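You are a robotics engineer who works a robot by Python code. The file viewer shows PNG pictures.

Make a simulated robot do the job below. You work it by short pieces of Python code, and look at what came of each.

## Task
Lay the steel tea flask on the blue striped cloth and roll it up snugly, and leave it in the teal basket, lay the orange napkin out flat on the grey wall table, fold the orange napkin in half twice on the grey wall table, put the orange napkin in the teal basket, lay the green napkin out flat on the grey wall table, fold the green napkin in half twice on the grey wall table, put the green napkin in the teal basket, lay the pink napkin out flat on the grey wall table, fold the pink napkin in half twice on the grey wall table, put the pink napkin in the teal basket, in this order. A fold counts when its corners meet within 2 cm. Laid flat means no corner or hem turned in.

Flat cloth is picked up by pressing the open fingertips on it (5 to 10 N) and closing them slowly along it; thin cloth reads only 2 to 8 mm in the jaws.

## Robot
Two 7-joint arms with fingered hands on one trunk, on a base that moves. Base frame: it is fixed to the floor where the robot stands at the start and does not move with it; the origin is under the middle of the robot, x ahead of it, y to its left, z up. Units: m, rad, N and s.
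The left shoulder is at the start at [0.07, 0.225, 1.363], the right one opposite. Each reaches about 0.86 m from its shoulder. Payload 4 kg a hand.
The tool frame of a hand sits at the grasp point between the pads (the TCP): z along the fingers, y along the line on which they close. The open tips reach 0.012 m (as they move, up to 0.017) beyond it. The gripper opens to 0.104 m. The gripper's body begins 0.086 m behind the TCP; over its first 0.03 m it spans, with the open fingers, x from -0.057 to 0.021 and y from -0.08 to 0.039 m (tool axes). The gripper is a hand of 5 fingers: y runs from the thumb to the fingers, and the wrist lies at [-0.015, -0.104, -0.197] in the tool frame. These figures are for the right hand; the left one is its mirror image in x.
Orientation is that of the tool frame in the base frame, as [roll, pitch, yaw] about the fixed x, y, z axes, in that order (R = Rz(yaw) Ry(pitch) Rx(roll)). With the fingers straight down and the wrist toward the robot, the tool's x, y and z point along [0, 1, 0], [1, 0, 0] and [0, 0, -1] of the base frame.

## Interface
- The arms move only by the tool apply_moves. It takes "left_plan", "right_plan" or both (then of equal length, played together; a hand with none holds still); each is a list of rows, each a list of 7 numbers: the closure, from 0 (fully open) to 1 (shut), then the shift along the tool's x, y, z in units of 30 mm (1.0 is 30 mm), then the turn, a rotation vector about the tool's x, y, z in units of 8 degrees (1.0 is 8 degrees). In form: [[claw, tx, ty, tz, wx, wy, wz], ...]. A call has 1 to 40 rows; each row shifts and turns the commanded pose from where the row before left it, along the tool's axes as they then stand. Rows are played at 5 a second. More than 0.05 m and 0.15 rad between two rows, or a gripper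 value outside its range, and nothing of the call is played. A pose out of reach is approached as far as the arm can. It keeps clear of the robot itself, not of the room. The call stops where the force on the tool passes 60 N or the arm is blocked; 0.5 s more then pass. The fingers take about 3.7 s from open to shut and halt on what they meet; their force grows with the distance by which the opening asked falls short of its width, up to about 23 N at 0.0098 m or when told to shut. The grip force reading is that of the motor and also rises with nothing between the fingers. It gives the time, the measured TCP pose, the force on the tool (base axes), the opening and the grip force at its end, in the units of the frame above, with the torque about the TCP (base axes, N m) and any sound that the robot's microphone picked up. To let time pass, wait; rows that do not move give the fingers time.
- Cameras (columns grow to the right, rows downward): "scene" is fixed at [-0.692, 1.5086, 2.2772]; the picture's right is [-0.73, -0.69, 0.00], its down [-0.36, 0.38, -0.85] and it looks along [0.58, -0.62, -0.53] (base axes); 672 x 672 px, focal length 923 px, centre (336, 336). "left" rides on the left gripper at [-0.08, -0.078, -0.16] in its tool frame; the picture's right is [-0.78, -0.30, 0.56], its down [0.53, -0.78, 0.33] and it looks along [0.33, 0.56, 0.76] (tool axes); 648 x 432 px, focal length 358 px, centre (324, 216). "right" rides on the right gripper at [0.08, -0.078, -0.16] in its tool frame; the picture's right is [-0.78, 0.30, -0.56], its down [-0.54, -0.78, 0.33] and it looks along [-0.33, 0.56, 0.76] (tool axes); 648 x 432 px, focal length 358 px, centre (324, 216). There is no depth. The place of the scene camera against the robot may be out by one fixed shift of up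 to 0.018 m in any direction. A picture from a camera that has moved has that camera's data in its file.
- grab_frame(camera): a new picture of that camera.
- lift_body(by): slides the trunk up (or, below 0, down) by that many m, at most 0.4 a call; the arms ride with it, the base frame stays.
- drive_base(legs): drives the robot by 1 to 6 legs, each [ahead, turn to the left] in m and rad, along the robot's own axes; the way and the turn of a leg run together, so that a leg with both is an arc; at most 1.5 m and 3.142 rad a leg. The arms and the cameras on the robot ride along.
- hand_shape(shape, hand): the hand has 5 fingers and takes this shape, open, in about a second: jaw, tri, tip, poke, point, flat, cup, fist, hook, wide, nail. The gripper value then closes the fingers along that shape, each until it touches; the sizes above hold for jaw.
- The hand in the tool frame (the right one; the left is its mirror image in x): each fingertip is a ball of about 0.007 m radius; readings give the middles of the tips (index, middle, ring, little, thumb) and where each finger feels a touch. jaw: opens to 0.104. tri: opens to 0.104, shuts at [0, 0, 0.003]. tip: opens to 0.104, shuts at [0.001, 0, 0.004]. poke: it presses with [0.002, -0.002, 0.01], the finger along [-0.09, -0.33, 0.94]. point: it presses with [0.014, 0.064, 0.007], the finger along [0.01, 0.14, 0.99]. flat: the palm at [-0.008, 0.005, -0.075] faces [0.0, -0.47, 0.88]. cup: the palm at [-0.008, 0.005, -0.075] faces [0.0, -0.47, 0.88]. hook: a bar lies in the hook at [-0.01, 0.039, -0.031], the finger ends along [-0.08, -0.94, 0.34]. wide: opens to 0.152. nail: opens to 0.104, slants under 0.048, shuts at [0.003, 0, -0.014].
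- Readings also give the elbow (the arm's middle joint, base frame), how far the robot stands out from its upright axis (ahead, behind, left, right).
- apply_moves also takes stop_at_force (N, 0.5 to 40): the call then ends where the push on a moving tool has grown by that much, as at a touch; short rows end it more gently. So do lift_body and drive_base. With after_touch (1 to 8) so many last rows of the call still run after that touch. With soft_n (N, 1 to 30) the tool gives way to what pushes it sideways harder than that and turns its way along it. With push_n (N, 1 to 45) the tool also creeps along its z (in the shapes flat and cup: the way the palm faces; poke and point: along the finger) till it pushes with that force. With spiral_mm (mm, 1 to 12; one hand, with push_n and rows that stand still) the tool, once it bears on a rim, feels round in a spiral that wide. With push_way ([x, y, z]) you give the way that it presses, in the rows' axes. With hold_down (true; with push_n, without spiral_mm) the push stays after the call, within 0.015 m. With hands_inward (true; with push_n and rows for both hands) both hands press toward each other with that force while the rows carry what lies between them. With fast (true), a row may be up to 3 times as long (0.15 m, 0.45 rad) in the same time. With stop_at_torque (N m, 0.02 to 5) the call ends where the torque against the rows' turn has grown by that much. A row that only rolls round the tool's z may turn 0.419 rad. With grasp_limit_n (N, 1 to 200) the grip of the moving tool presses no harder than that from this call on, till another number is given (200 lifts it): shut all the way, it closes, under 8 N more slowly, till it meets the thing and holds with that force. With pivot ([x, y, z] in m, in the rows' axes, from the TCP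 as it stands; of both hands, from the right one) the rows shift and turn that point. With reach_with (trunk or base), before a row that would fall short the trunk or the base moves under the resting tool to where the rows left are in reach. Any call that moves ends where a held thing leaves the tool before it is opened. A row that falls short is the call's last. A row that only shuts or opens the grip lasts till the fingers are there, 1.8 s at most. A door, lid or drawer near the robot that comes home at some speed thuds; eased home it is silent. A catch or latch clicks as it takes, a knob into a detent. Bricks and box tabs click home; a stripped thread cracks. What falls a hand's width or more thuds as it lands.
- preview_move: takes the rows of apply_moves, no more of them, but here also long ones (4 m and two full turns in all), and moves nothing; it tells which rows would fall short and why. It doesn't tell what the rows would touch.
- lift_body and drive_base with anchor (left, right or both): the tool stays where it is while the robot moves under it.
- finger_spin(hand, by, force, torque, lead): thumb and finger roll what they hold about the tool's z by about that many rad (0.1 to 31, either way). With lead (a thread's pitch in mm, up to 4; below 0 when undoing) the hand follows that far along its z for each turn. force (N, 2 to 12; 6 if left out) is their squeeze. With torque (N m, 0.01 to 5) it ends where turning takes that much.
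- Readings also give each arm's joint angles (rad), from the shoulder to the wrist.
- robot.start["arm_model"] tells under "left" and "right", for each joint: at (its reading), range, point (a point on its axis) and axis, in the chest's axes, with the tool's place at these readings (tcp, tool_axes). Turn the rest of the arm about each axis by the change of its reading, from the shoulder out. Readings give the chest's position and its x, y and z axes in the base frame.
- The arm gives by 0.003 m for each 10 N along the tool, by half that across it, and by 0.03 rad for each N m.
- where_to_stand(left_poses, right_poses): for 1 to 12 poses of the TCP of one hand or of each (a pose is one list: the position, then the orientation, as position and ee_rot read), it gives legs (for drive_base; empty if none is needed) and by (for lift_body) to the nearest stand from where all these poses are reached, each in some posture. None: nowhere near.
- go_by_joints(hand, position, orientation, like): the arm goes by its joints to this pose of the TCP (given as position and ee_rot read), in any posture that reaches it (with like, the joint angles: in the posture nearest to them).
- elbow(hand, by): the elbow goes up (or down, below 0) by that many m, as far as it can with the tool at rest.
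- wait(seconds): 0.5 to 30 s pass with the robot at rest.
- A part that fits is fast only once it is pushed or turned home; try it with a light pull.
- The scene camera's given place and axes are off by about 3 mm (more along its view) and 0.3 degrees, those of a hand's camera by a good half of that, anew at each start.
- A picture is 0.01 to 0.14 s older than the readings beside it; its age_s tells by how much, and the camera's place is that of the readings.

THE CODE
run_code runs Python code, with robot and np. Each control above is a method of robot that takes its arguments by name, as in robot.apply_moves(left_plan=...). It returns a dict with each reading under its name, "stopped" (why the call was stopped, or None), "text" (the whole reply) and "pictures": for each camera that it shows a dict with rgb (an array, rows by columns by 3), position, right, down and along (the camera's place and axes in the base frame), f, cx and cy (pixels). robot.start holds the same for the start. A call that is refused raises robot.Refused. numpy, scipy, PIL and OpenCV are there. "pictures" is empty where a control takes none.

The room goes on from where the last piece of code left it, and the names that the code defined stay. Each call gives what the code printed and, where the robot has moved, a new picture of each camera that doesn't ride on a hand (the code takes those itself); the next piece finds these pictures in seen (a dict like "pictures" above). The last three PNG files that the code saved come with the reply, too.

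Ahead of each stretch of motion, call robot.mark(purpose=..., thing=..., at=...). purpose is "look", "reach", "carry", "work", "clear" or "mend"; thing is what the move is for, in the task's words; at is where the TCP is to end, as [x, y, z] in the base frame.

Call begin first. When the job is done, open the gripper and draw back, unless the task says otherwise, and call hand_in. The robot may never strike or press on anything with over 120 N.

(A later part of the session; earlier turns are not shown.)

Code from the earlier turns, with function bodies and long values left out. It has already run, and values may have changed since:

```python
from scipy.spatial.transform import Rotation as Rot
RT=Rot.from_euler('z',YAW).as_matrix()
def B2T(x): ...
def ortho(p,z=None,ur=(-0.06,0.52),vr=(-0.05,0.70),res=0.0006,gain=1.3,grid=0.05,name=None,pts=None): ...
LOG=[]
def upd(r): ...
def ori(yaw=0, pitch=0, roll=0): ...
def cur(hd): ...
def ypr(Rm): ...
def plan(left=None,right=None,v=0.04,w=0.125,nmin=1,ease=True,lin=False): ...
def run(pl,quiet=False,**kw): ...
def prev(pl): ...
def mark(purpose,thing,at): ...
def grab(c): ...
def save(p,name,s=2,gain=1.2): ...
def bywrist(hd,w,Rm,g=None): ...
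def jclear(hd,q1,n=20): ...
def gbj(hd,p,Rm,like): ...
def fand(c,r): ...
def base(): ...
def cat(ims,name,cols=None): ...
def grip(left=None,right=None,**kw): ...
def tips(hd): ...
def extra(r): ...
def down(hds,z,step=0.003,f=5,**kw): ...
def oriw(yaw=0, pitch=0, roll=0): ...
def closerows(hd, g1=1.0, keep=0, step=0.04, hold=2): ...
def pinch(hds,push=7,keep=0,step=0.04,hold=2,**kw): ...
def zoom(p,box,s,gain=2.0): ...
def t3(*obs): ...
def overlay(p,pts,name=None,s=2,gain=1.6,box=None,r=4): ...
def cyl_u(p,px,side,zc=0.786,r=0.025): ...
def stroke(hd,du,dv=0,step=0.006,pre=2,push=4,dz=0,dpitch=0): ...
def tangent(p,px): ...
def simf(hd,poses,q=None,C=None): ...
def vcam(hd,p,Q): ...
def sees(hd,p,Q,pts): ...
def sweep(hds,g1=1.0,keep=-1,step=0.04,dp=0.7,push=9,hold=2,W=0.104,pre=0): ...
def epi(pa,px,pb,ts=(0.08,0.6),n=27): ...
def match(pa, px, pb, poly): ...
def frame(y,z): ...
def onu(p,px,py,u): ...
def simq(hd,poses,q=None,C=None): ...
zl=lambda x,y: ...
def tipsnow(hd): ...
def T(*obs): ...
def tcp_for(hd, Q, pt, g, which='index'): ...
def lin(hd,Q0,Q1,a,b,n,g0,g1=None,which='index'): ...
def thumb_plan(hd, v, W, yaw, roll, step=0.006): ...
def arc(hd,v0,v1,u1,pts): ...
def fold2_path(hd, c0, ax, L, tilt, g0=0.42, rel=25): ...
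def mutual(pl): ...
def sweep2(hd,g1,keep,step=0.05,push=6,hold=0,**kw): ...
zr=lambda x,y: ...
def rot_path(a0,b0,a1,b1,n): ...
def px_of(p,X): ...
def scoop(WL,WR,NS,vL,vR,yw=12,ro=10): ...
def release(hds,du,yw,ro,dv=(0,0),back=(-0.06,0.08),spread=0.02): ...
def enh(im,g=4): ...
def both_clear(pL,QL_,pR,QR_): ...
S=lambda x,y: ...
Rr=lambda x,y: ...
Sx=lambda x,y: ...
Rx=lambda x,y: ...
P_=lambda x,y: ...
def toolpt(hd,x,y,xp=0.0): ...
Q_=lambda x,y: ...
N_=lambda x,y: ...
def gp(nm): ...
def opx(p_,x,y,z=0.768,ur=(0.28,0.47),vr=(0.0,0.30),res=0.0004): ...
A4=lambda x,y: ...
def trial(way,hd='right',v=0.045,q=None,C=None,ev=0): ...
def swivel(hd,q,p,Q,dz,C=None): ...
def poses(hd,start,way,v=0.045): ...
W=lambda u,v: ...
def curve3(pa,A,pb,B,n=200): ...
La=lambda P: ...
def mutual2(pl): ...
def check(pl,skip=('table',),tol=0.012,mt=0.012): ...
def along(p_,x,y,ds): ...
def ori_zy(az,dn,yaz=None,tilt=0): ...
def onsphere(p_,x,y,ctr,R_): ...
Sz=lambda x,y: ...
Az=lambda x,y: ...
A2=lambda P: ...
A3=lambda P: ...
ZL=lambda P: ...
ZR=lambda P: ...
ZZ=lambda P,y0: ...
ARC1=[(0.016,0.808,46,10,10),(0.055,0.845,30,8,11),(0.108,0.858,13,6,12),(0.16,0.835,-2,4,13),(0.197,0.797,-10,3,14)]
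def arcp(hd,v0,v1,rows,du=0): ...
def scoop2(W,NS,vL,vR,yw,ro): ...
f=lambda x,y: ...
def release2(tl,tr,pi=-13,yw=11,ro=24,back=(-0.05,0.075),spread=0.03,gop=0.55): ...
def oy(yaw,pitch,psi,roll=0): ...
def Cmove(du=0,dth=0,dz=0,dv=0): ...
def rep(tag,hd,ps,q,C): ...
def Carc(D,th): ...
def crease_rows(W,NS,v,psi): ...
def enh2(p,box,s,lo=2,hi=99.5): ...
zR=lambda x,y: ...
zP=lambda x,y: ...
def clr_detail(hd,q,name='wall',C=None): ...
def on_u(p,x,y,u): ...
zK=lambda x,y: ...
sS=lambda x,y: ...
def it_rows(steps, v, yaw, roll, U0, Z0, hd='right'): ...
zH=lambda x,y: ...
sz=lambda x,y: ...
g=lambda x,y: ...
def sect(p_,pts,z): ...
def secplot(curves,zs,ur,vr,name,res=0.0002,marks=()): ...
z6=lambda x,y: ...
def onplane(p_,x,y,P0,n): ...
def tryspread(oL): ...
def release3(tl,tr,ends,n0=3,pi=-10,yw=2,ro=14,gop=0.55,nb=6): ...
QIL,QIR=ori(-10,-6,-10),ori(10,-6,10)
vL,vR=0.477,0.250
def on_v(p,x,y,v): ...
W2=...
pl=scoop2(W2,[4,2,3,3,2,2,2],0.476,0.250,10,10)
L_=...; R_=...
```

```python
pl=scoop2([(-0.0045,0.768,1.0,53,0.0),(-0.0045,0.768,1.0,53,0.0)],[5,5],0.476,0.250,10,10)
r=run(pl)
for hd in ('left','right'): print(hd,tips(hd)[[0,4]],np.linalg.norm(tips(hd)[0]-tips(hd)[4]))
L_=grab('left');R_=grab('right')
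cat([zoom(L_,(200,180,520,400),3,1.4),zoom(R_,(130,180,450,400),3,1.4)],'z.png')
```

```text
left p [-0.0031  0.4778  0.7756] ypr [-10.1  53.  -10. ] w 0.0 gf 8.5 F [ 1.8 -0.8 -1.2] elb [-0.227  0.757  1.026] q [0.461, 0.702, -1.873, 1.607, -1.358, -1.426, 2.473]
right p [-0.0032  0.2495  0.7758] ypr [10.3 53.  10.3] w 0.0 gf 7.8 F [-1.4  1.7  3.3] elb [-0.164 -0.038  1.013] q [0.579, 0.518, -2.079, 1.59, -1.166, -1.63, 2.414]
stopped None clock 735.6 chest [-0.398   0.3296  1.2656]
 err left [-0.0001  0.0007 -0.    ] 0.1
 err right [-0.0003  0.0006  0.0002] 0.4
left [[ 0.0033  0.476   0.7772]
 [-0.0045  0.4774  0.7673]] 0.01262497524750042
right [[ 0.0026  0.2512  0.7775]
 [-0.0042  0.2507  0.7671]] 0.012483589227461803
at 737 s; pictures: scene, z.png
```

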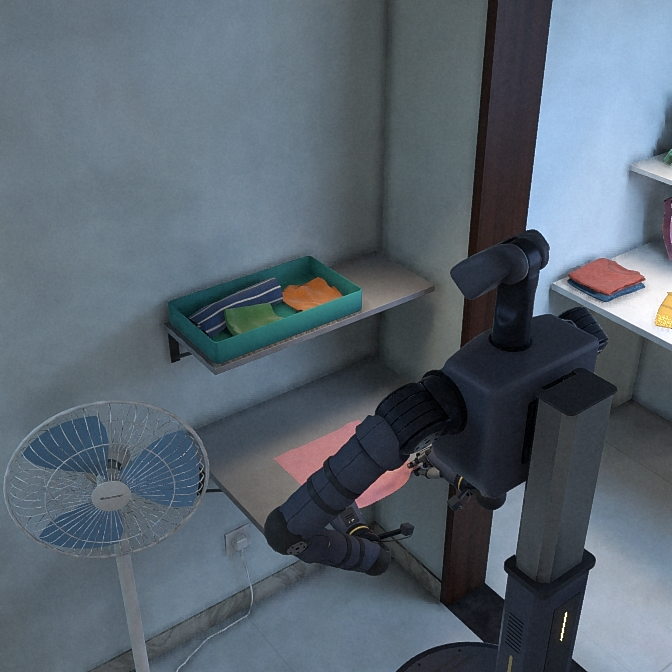

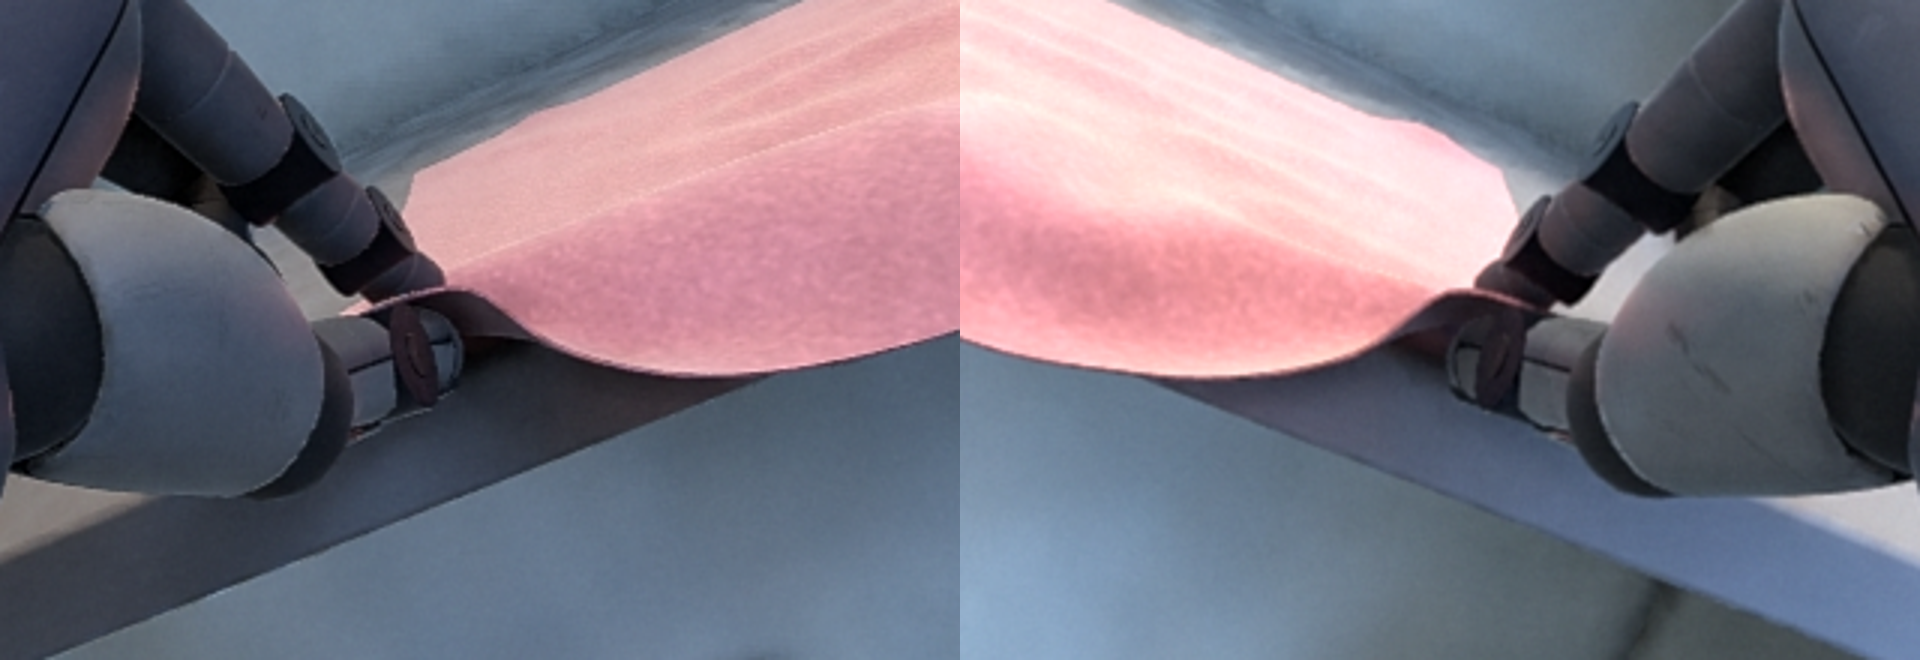

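```python
pl=plan(left=arcp('left',0.478,0.4795,ARC1,0.002),right=arcp('right',0.2495,0.2470,ARC1,0.002),v=0.022)
d=[np.linalg.norm((a[0]+a[1]@[0,0,0.004])-(b[0]+b[1]@[0,0,0.004])) for a,b in zip(pl['left'],pl['right'])];print(np.round(d,3))
if check(pl) and prev(pl):
    mark('work','pink napkin, first fold',(0.218,0.363,0.78))
    r=run(pl)
    for hd in ('left','right'): print(hd,tips(hd)[[0,4]])
    L_=grab('left');R_=grab('right')
    save(L_,'l.png',1.5,1.3);save(R_,'r.png',1.5,1.3)
    cat([ortho(x,z=0.7625,ur=(0.05,0.30),vr=(0.18,0.55),res=0.0004,gain=1.3,grid=0.02) for x in (L_,R_)],'o.png')
```

```text
[0.227 0.227 0.227 0.228 0.228 0.229 0.23  0.23  0.231 0.231 0.231 0.231
 0.231]
left 13 err 0.0002 elb [-0.056  0.705  1.189] {'table': 0.015, 'fan': 0.043} q [ 1.34  0.49 -2.1   1.24  1.24 -0.42  1.05] |q6|max 1.37
right 13 err 0.0001 elb [-0.03  -0.009  1.186] {'wall': 0.059, 'table': 0.015} q [ 1.34  0.43 -2.09  1.27  1.06 -0.49  1.31] |q6|max 1.59
between arms 0.098
OK
13 rows: ['every row is in reach']
left p [0.1985 0.4794 0.797 ] ypr [ -3.3  -9.9 -14. ] w 0.0 gf 7.7 F [-1.2 -0.1 -0.5] elb [-0.05   0.71   1.192] q [1.358, 0.508, -2.11, 1.278, 1.189, -0.421, 1.105]
right p [0.1989 0.2464 0.7961] ypr [  2.9 -10.1  13.7] w 0.0 gf 8.1 F [-1.7  1.4  0.9] elb [-0.026 -0.016  1.182] q [1.328, 0.456, -2.059, 1.307, 1.012, -0.52, 1.333]
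stopped None clock 739.7 chest [-0.398   0.3298  1.2646]
 err left [-0.0005 -0.0001  0.    ] 0.3
 err right [-0.0001 -0.0006 -0.0009] 0.3
left [[0.2027 0.4771 0.7922]
 [0.1923 0.4807 0.7952]]
right [[0.2029 0.2488 0.79  ]
 [0.1908 0.2466 0.7936]]
at 740 s; pictures: scene, l.png, r.png, o.png
```

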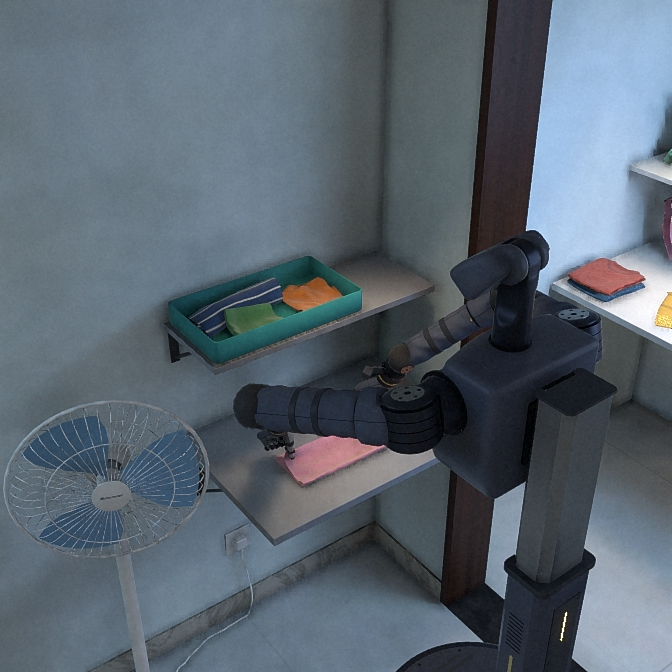

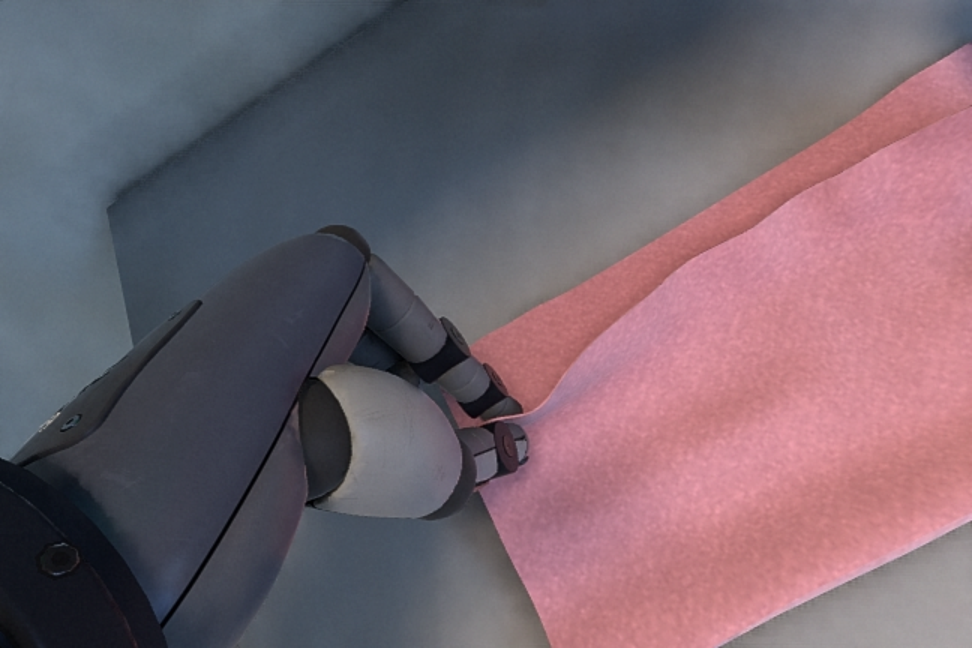

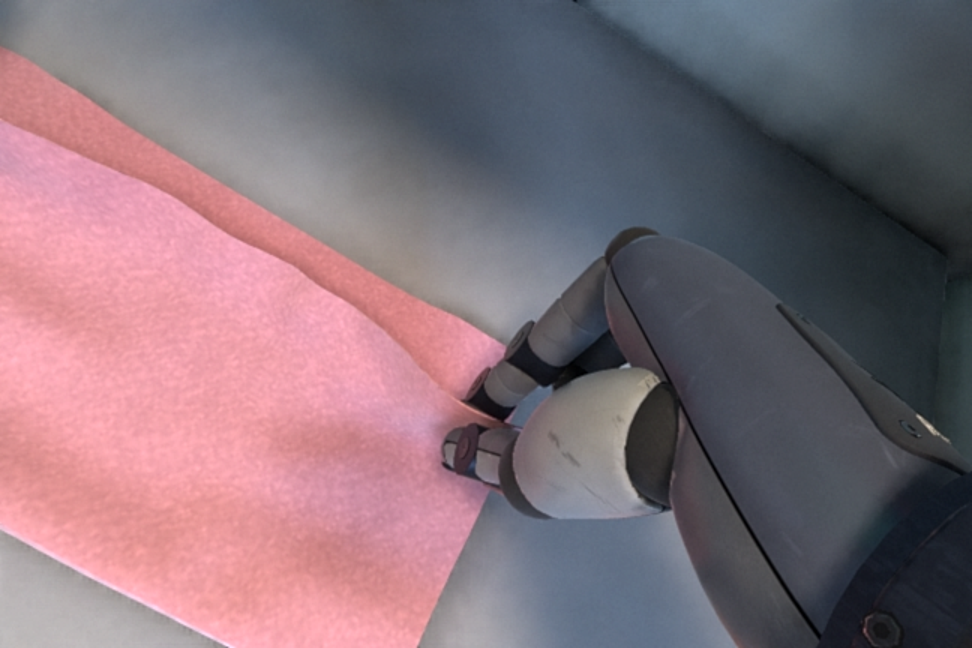

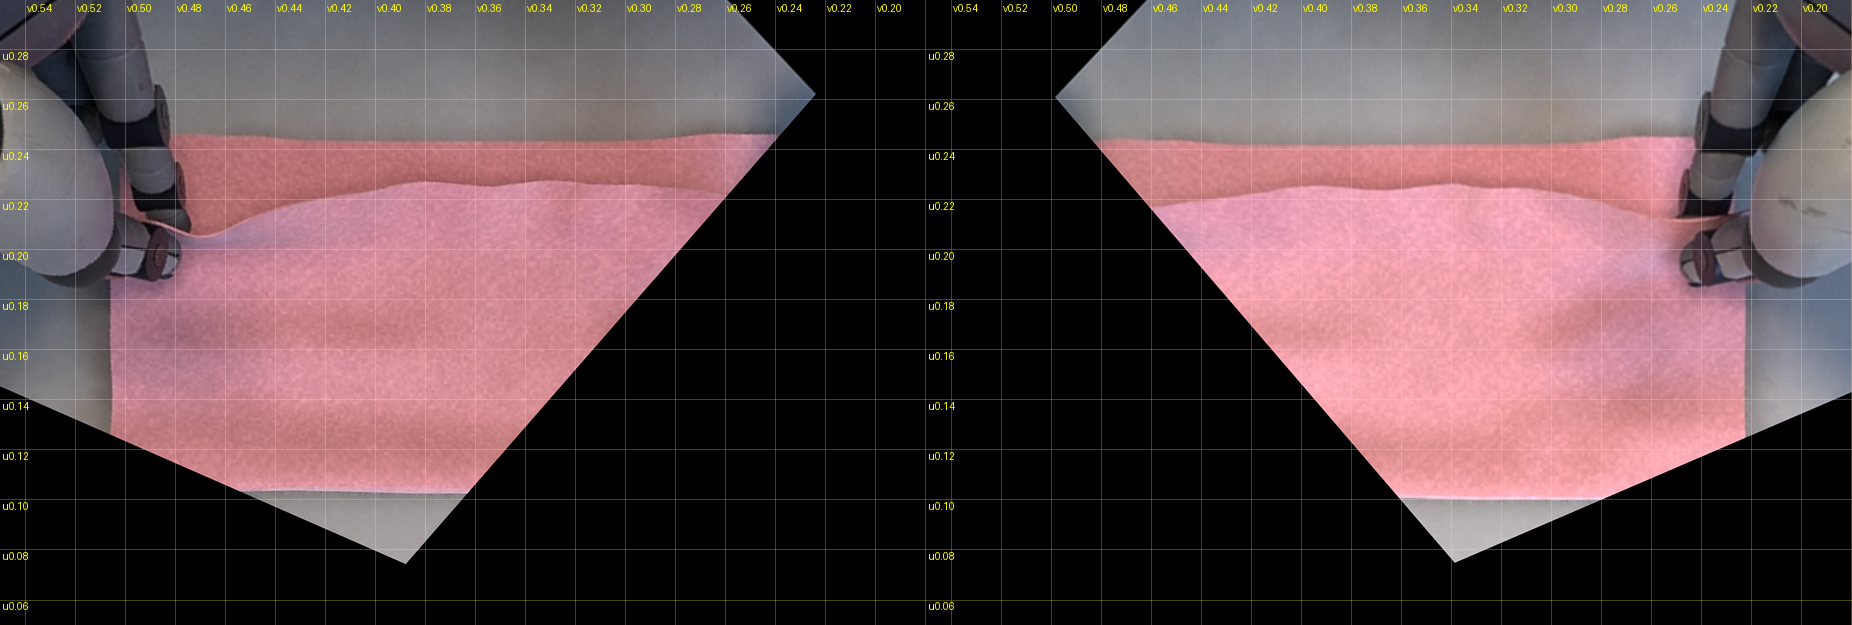

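```python
for i,l in enumerate(LOG):
    if 505<l['clock']<529:
        a=B2T(l['left_position']);b=B2T(l['right_position'])
        Ra=RT.T@Rot.from_euler('xyz',l['left_ee_rot']).as_matrix();Rb=RT.T@Rot.from_euler('xyz',l['right_ee_rot']).as_matrix()
        print(i,l['clock'],a.round(3),ypr(Ra).round(0),l['left_width'],b.round(3),ypr(Rb).round(0),l['right_width'],B2T(l['right_elbow']).round(2))
pl=release3((0.2105,0.4795,0.783),(0.2105,0.2475,0.783),[((0.145,0.480,0.84),ori(-10,-6,-10)),((0.175,0.265,0.845),ori(40,4,2))],n0=3,pi=-11,yw=3,ro=14,nb=6)
if check(pl) and prev(pl):
    mark('work','pink napkin, first fold',(0.217,0.363,0.783))
    r=run({h_:x[:4] for h_,x in pl.items()},quiet=True)
    mark('clear','pink napkin',(0.16,0.37,0.84))
    r=run({h_:x[4:] for h_,x in pl.items()})
    r=upd(robot.wait(seconds=1.2))
    L_=grab('left');R_=grab('right');S_=grab('scene')
    save(L_,'l.png',1.5,1.3);save(R_,'r.png',1.5,1.3)
    cat([ortho(x,z=0.7635,ur=(0.05,0.30),vr=(0.18,0.55),res=0.0004,gain=1.3,grid=0.02) for x in (L_,R_)],'o.png')
```

```text
177 505.4 [-0.003  0.483  0.776] [-10.  53. -10.] 0.0 [-0.003  0.252  0.776] [10. 53. 10.] 0.0 [-0.35 -0.04  0.97]
178 511.2 [0.198 0.482 0.798] [ -3. -10. -14.] 0.0 [0.2   0.249 0.796] [  3. -10.  14.] 0.0 [-0.12 -0.    1.03]
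179 514.9 [0.218 0.482 0.778] [ -2. -12. -14.] 0.0 [0.225 0.249 0.777] [  2. -12.  14.] 0.0 [-0.1   0.02  1.03]
180 518.8 [0.162 0.489 0.868] [ -2.  -0. -11.] 0.0513 [0.173 0.244 0.866] [ 2.  0. 11.] 0.0517 [-0.14 -0.04  1.03]
181 521.7 [0.164 0.48  0.786] [-10.  -6. -10.] 0.0513 [0.222 0.288 0.788] [60. 10. -5.] 0.0517 [-0.08 -0.01  1.07]
182 522.8 [0.163 0.479 0.776] [-10.  -6. -10.] 0.0513 [0.223 0.288 0.779] [60. 10. -5.] 0.0519 [-0.08 -0.    1.06]
183 528.2 [-0.03   0.372  0.774] [-10.  -6. -10.] 0.0507 [0.232 0.399 0.779] [60. 10. -5.] 0.0524 [-0.06  0.09  1.06]
left 16 err 0.0001 elb [-0.074  0.746  1.227] {'shelf': 0.039, 'table': 0.0, 'fan': 0.037} q [ 1.47  0.64 -2.15  1.62  0.83 -0.53  1.37] |q6|max 0.53
right 16 err 0.0002 elb [-0.038 -0.041  1.213] {'wall': 0.053, 'shelf': 0.038, 'table': 0.0} q [ 1.42  0.54 -2.1   1.52  0.76 -0.35  0.98] |q6|max 0.49
between arms 0.112
OK
16 rows: ['every row is in reach']
left p [0.1461 0.4799 0.8406] ypr [-9.4 -6.6 -9.9] w 0.0507 gf 0.0 F [-1.  -0.1 -0.6] elb [-0.07   0.751  1.224] q [1.457, 0.653, -2.126, 1.646, 0.82, -0.564, 1.363]
right p [0.1749 0.2647 0.8458] ypr [39.9  3.7  1.8] w 0.0509 gf 0.1 F [-0.2  0.8  1.9] elb [-0.034 -0.047  1.21 ] q [1.412, 0.562, -2.075, 1.559, 0.737, -0.391, 0.979]
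stopped None clock 745.2 chest [-0.3978  0.3294  1.2648]
 err left [ 0.0011 -0.0001  0.0006] 0.8
 err right [-0.0001 -0.0003  0.0008] 0.4
at 746 s; pictures: scene, l.png, r.png, o.png
```

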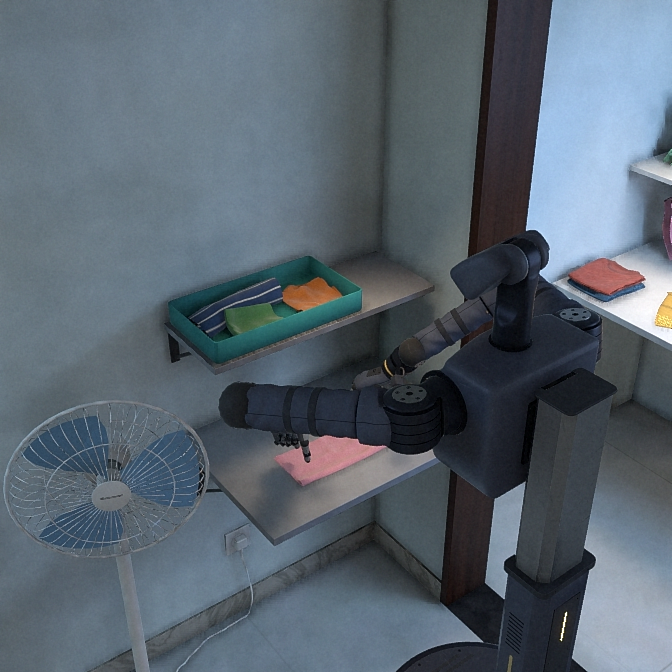

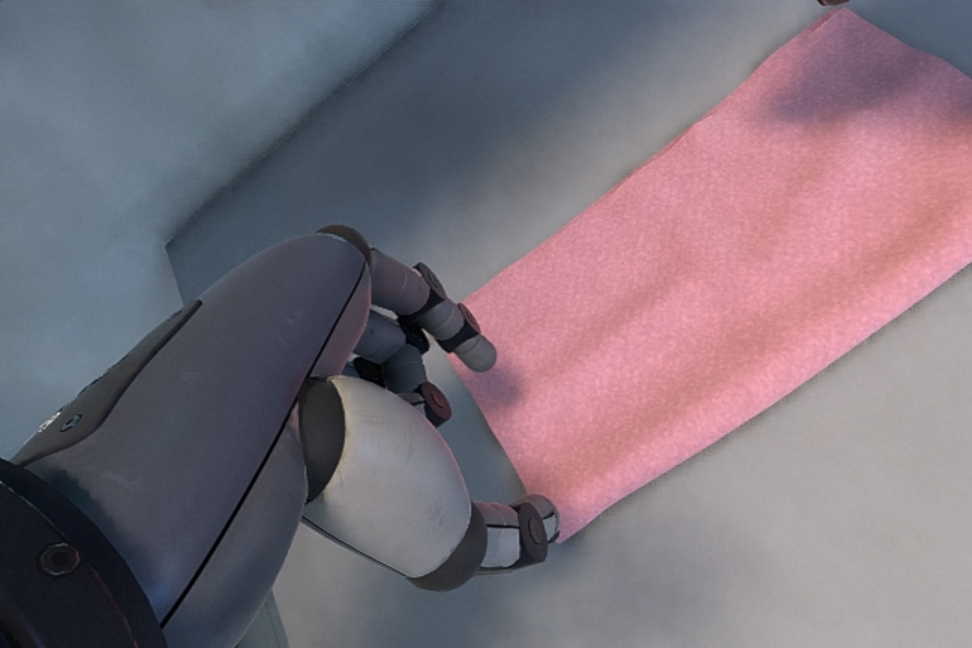

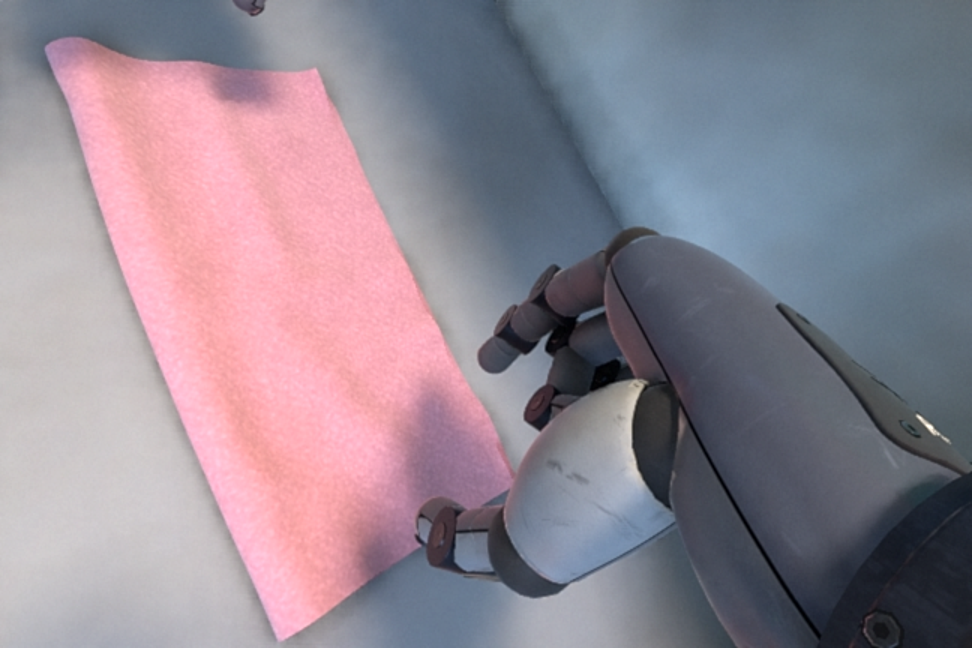

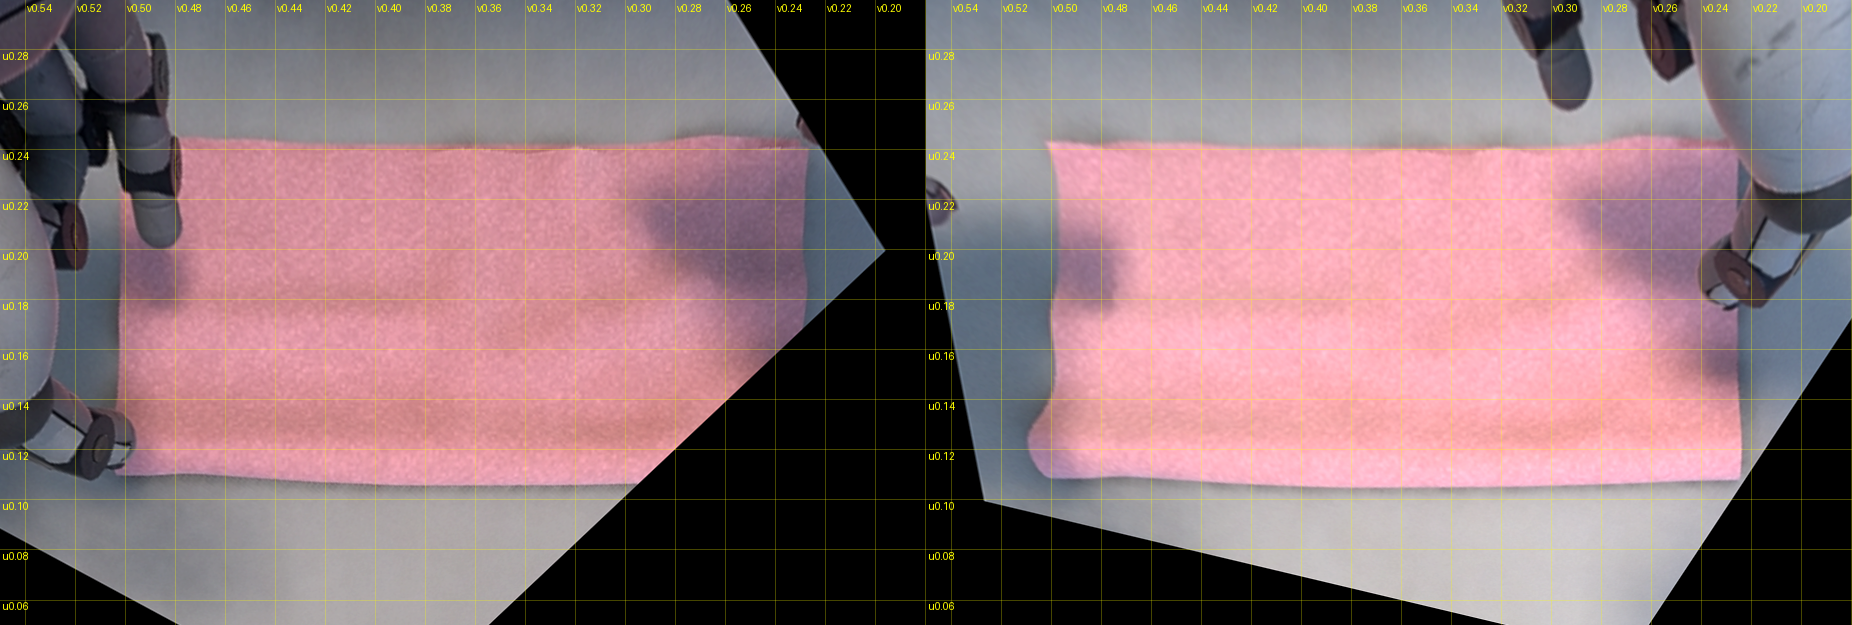

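```python
QTR=ori(60,10,-5)
aL=tcp_for('left',QIL,(0.176,0.472,0.778),0.5);aR=tcp_for('right',QTR,(0.176,0.254,0.778),0.5,'thumb')
pl=plan(left=[(aL,QIL,0.5)],right=[(aR,QTR,0.5)],v=0.02,w=0.1)
ok=check(pl) and prev(pl)
A,B,ss=rot_path(np.array([0.176,0.472,0.7695]),np.array([0.176,0.254,0.7695]),np.array([0.0035,0.366,0.7695]),np.array([0.2215,0.366,0.7695]),22)
pl2={'left':pl['left']+[(tcp_for('left',QIL,a,0.5),QIL,0.5) for a in A],'right':pl['right']+[(tcp_for('right',QTR,b,0.5,'thumb'),QTR,0.5) for b in B]}
ok2=check(pl2)
if ok and ok2:
    mark('reach','pink napkin strip',(aL+aR)/2)
    r=run(pl,quiet=True)
    r=down(['left','right'],0,f=6,quiet=True) if False else None
    pl3={hd:[(cur(hd)[0]-[0,0,0.003*(i+1)],cur(hd)[1],0.5) for i in range(3)] for hd in ('left','right')}
    r=run(pl3,stop_at_force=6);print(tips('left')[0],tips('right')[4])
```

```text
left 5 err 0.0001 elb [-0.074  0.733  1.185] {'table': 0.007, 'fan': 0.042} q [ 1.32  0.59 -2.11  1.49  0.72 -0.48  1.39] |q6|max 0.54
right 5 err 0.0 elb [-0.028 -0.001  1.18 ] {'wall': 0.057, 'table': 0.005} q [ 1.33  0.4  -2.23  1.23  0.67  0.04  0.77] |q6|max 0.32
between arms 0.112
OK
5 rows: ['every row is in reach']
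left 27 err 0.0002 elb [-0.102  0.72   1.107] {'table': -0.002, 'fan': 0.042} q [ 1.02  0.55 -1.97  1.95  0.22 -1.03  1.77] |q6|max 1.03
right 27 err 0.0002 elb [-0.015  0.143  1.169] {'wall': 0.057, 'table': -0.004} q [ 1.32 -0.05 -2.52  0.76  0.76  0.2   1.12] |q6|max 0.32
between arms 0.069
OK
left p [0.1445 0.4786 0.7765] ypr [-10.3  -5.6  -9.9] w 0.0507 gf 0.0 F [1.2 0.  0.6] elb [-0.073  0.737  1.174] q [1.274, 0.606, -2.07, 1.497, 0.665, -0.496, 1.403]
right p [0.1911 0.2824 0.7788] ypr [59.9 10.1 -4.7] w 0.0511 gf 0.0 F [-0.4 -0.9  1.3] elb [-0.026 -0.005  1.17 ] q [1.297, 0.419, -2.189, 1.237, 0.637, 0.028, 0.77]
stopped None clock 748.8 chest [-0.398   0.3296  1.2649]
 err left [-0.0004  0.0003  0.0003] 0.0
 err right [0.0002 0.     0.0008] 0.0
[0.1762 0.4717 0.7692] [0.1761 0.2547 0.7695]
at 749 s; pictures: scene
```

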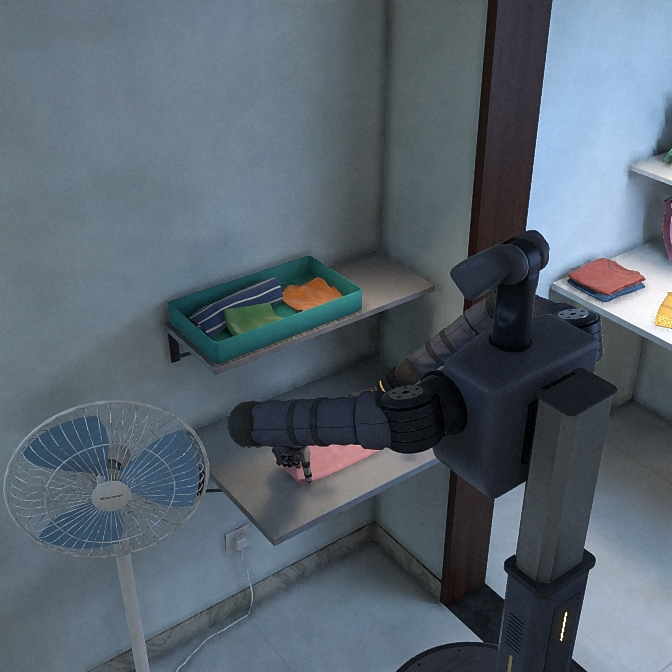

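```python
tl,tr=tips('left')[0],tips('right')[4]
A,B,ss=rot_path(tl,tr,np.array([0.0035,0.366,tl[2]]),np.array([0.0035+np.linalg.norm((tl-tr)[:2]),0.366,tr[2]]),22)
pl={}
for hd,P_,w_ in (('left',A,0),('right',B,4)):
    p,Q=cur(hd);t=tips(hd)[w_];pl[hd]=[(p,Q,0.5)]*2+[(p+np.r_[(a-t)[:2],0],Q,0.5) for a in P_]
if check(pl) and prev(pl):
    mark('work','pink napkin strip, turn it a quarter',(0.11,0.366,0.776))
    r=run(pl,push_n=7);print(tips('left')[0],tips('right')[4])
    L_=grab('left');R_=grab('right');S_=grab('scene')
    save(L_,'l.png',1.5,1.3);save(R_,'r.png',1.5,1.3)
    cat([ortho(x,z=0.7635,ur=(-0.06,0.30),vr=(0.25,0.50),res=0.0004,gain=1.3,grid=0.02) for x in (L_,R_,S_)],'o.png')
```

```text
left 24 err 0.0002 elb [-0.105  0.721  1.103] {'table': -0.001, 'fan': 0.049} q [ 1.    0.56 -1.95  1.95  0.2  -1.04  1.76] |q6|max 1.04
right 24 err 0.0002 elb [-0.015  0.141  1.169] {'table': -0.004} q [ 1.32 -0.04 -2.51  0.76  0.74  0.19  1.12] |q6|max 0.24
between arms 0.069
OK
24 rows: ['every row is in reach']
left p [-0.0291  0.3725  0.7744] ypr [-10.2  -5.5  -9.9] w 0.0503 gf 0.0 F [1.4 1.6 2.2] elb [-0.112  0.726  1.088] q [0.929, 0.576, -1.88, 1.963, 0.178, -1.063, 1.707]
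right p [0.2357 0.3934 0.7789] ypr [59.9  9.7 -4.9] w 0.0513 gf 0.1 F [ 0.  -0.6  3.4] elb [-0.007  0.134  1.17 ] q [1.328, -0.017, -2.463, 0.819, 0.724, 0.152, 1.091]
stopped None clock 754.2 chest [-0.3988  0.3294  1.2648]
 err left [-0.0009 -0.0004 -0.0021] 0.1
 err right [ 0.0003 -0.0002  0.0001] 0.4
[0.0016 0.3656 0.7681] [0.2191 0.3662 0.7707]
at 755 s; pictures: scene, l.png, r.png, o.png
```

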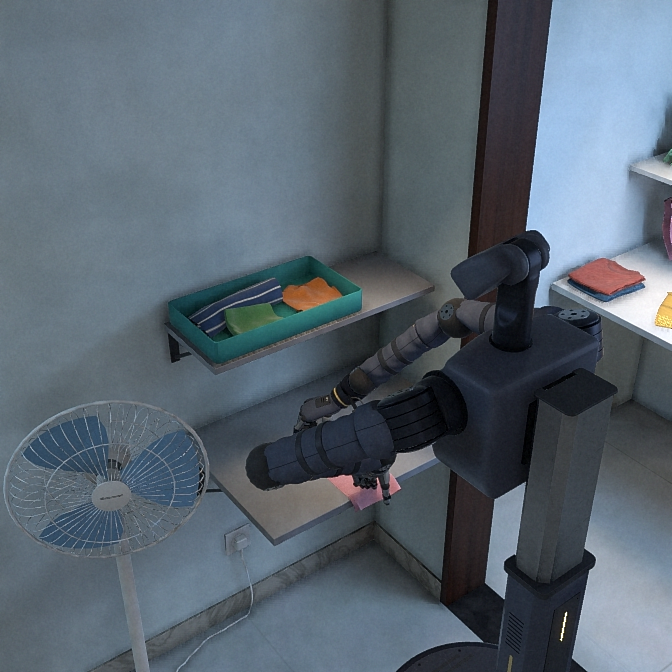

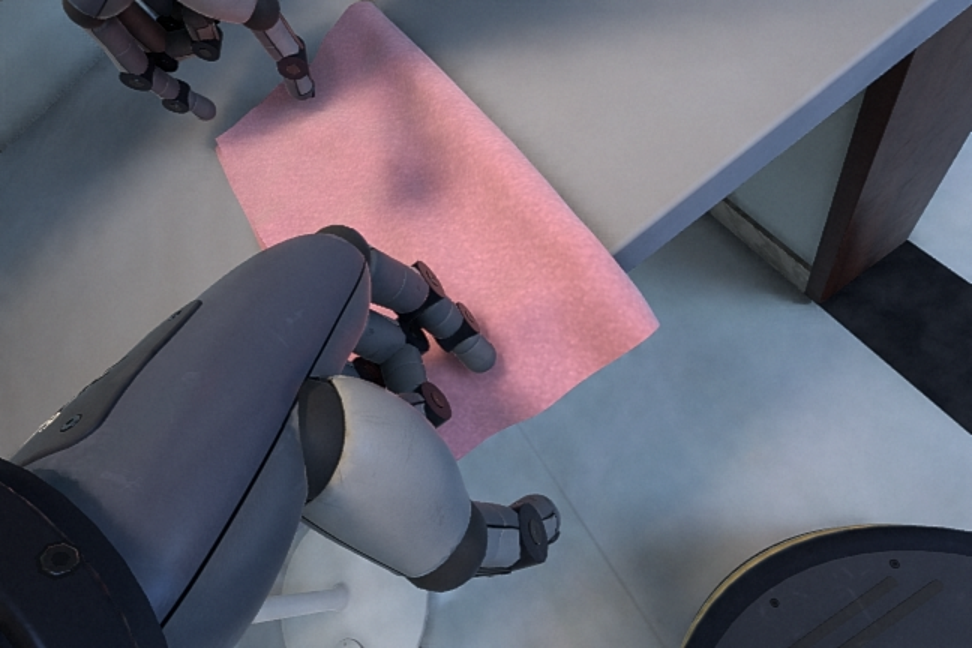

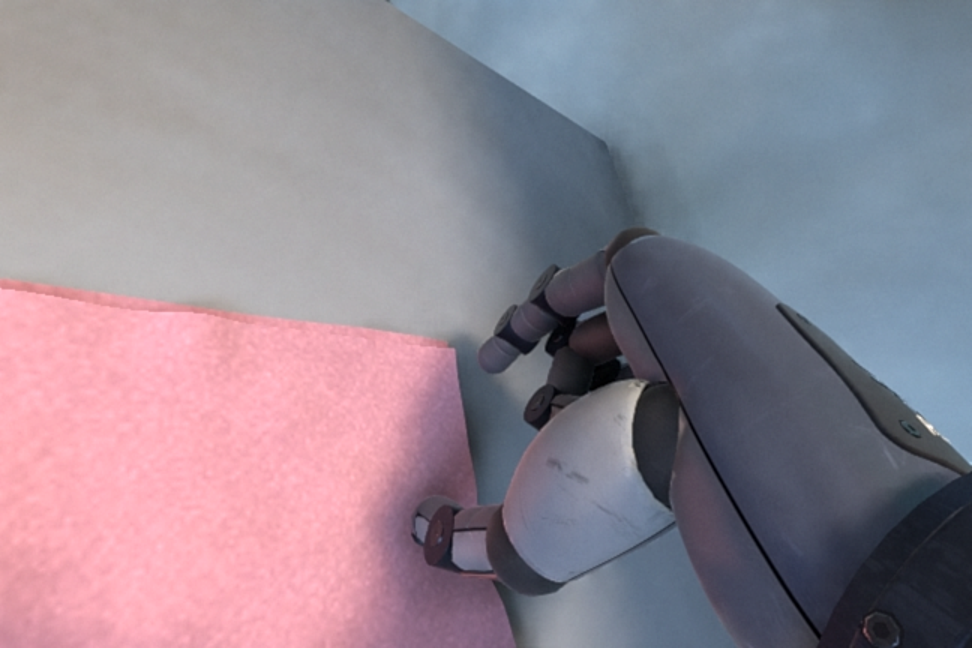

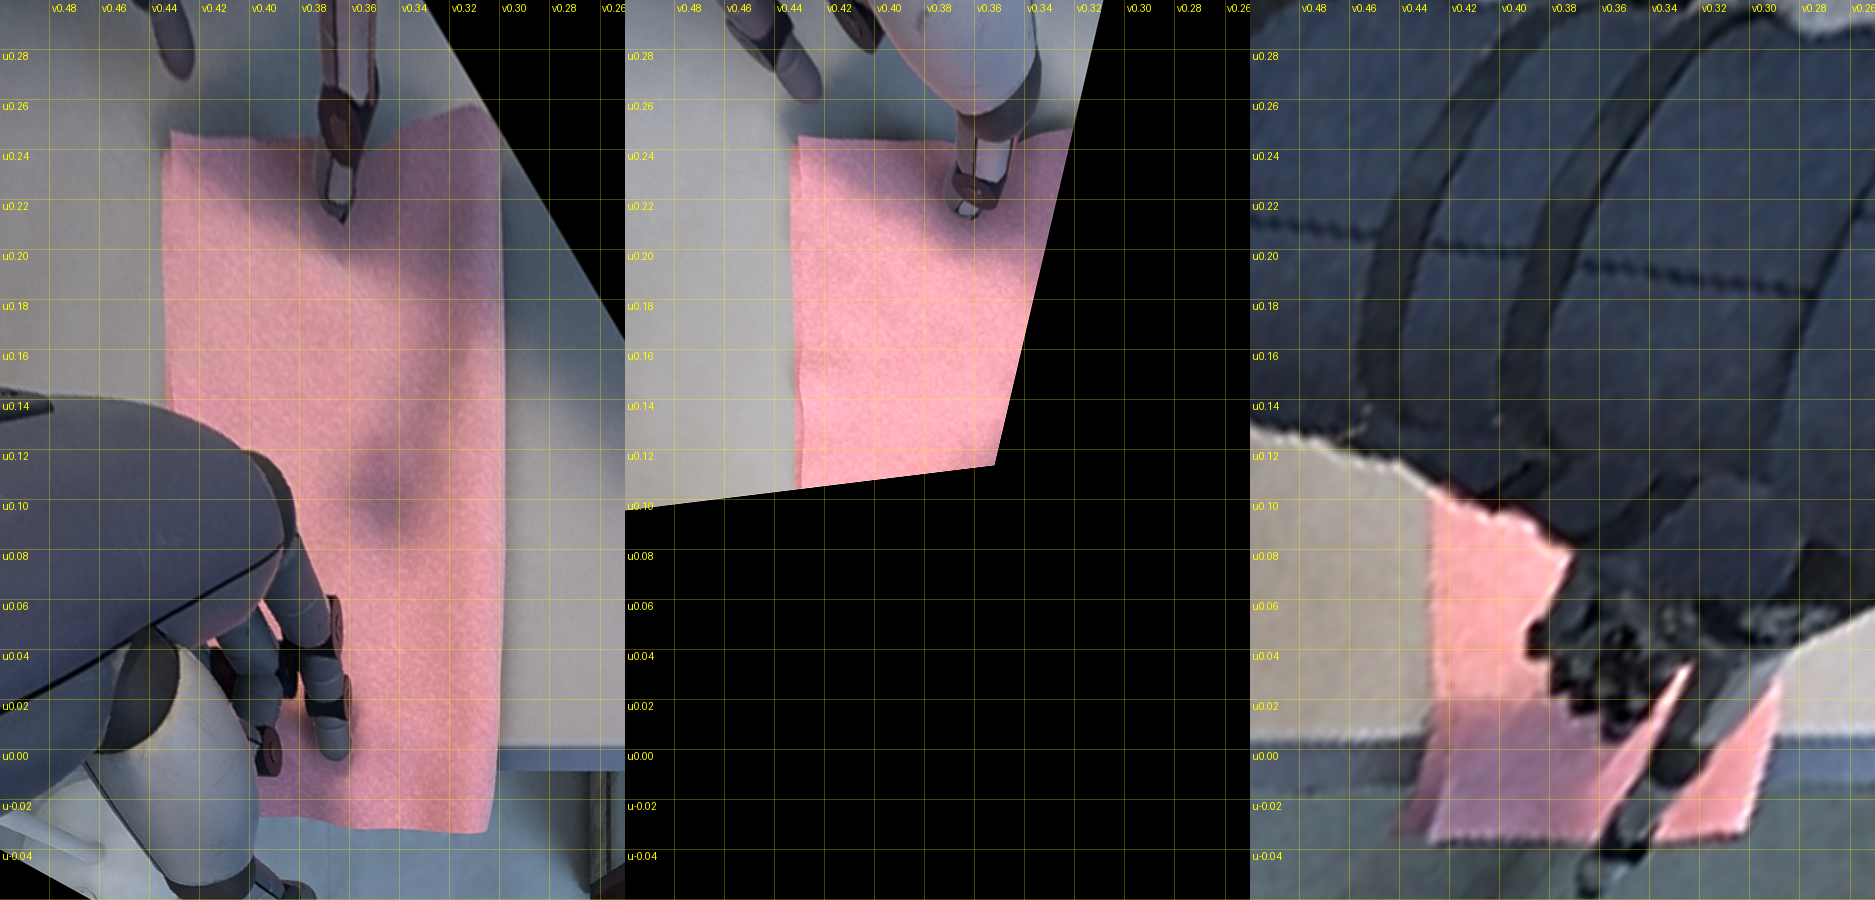

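```python
vL,vR=0.4095,0.323;YW,RO=24,14
pL,QL=cur('left');pR,QR=cur('right')
QL1=ori(-YW,43,-RO);QR1=ori(YW,43,RO)
eL=tcp_for('left',QL1,(-0.054,vL+0.010,0.730),0.3,'thumb');eR=tcp_for('right',QR1,(-0.054,vR-0.010,0.731),0.3,'thumb')
pl=plan(left=[(pL+[0,0,0.016],QL,0.5),(pL+[-0.006,0.025,0.022],ori(-16,8,-12),0.45),(eL+[-0.012,0.006,0.018],ori(-22,30,-14),0.36),(eL,QL1,0.3)],
        right=[(pR+[0,0,0.02],QR,0.5),(np.array([0.13,0.345,0.828]),ori(42,15,5),0.45),(eR+[-0.003,-0.006,0.04],ori(27,33,12),0.36),(eR,QR1,0.3)],v=0.035)
if check(pl) and prev(pl):
    mark('reach','near end of the pink napkin',(eL+eR)/2)
    r=run(pl)
    for hd in ('left','right'): print(hd,tips(hd)[[0,4]])
    L_=grab('left');R_=grab('right')
    save(L_,'l.png',1.5,1.4);save(R_,'r.png',1.5,1.4)
```

```text
left 13 err 0.0 elb [-0.23   0.763  1.033] {'table': 0.01} q [ 0.49  0.72 -1.83  1.68 -1.38 -1.04  2.49] |q6|max 1.07
right 13 err 0.0001 elb [-0.349 -0.036  0.966] {'table': 0.013} q [-0.12  0.49 -1.01  1.65 -1.69 -0.59  2.27] |q6|max 0.62
between arms 0.053
OK
13 rows: ['every row is in reach']
left p [-0.0231  0.4144  0.7604] ypr [-24.1  42.6 -14.3] w 0.073 gf 0.1 F [ 1.   0.3 -0.5] elb [-0.222  0.763  1.033] q [0.487, 0.724, -1.84, 1.682, -1.377, -1.052, 2.484]
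right p [-0.0242  0.3176  0.7576] ypr [24.3 43.4 14.2] w 0.0732 gf 0.0 F [-0.6  0.9 -0.8] elb [-0.311 -0.049  0.973] q [-0.002, 0.546, -1.196, 1.635, -1.62, -0.733, 2.307]
stopped None clock 758.0 chest [-0.398   0.3296  1.265 ]
 err left [ 0.001  -0.0003 -0.0009] 0.5
 err right [-0.0002 -0.0002 -0.0047] 0.5
left [[ 0.0109  0.4065  0.786 ]
 [-0.054   0.4191  0.7294]]
right [[ 0.0091  0.3256  0.7834]
 [-0.0545  0.313   0.7254]]
at 758 s; pictures: scene, l.png, r.png
```

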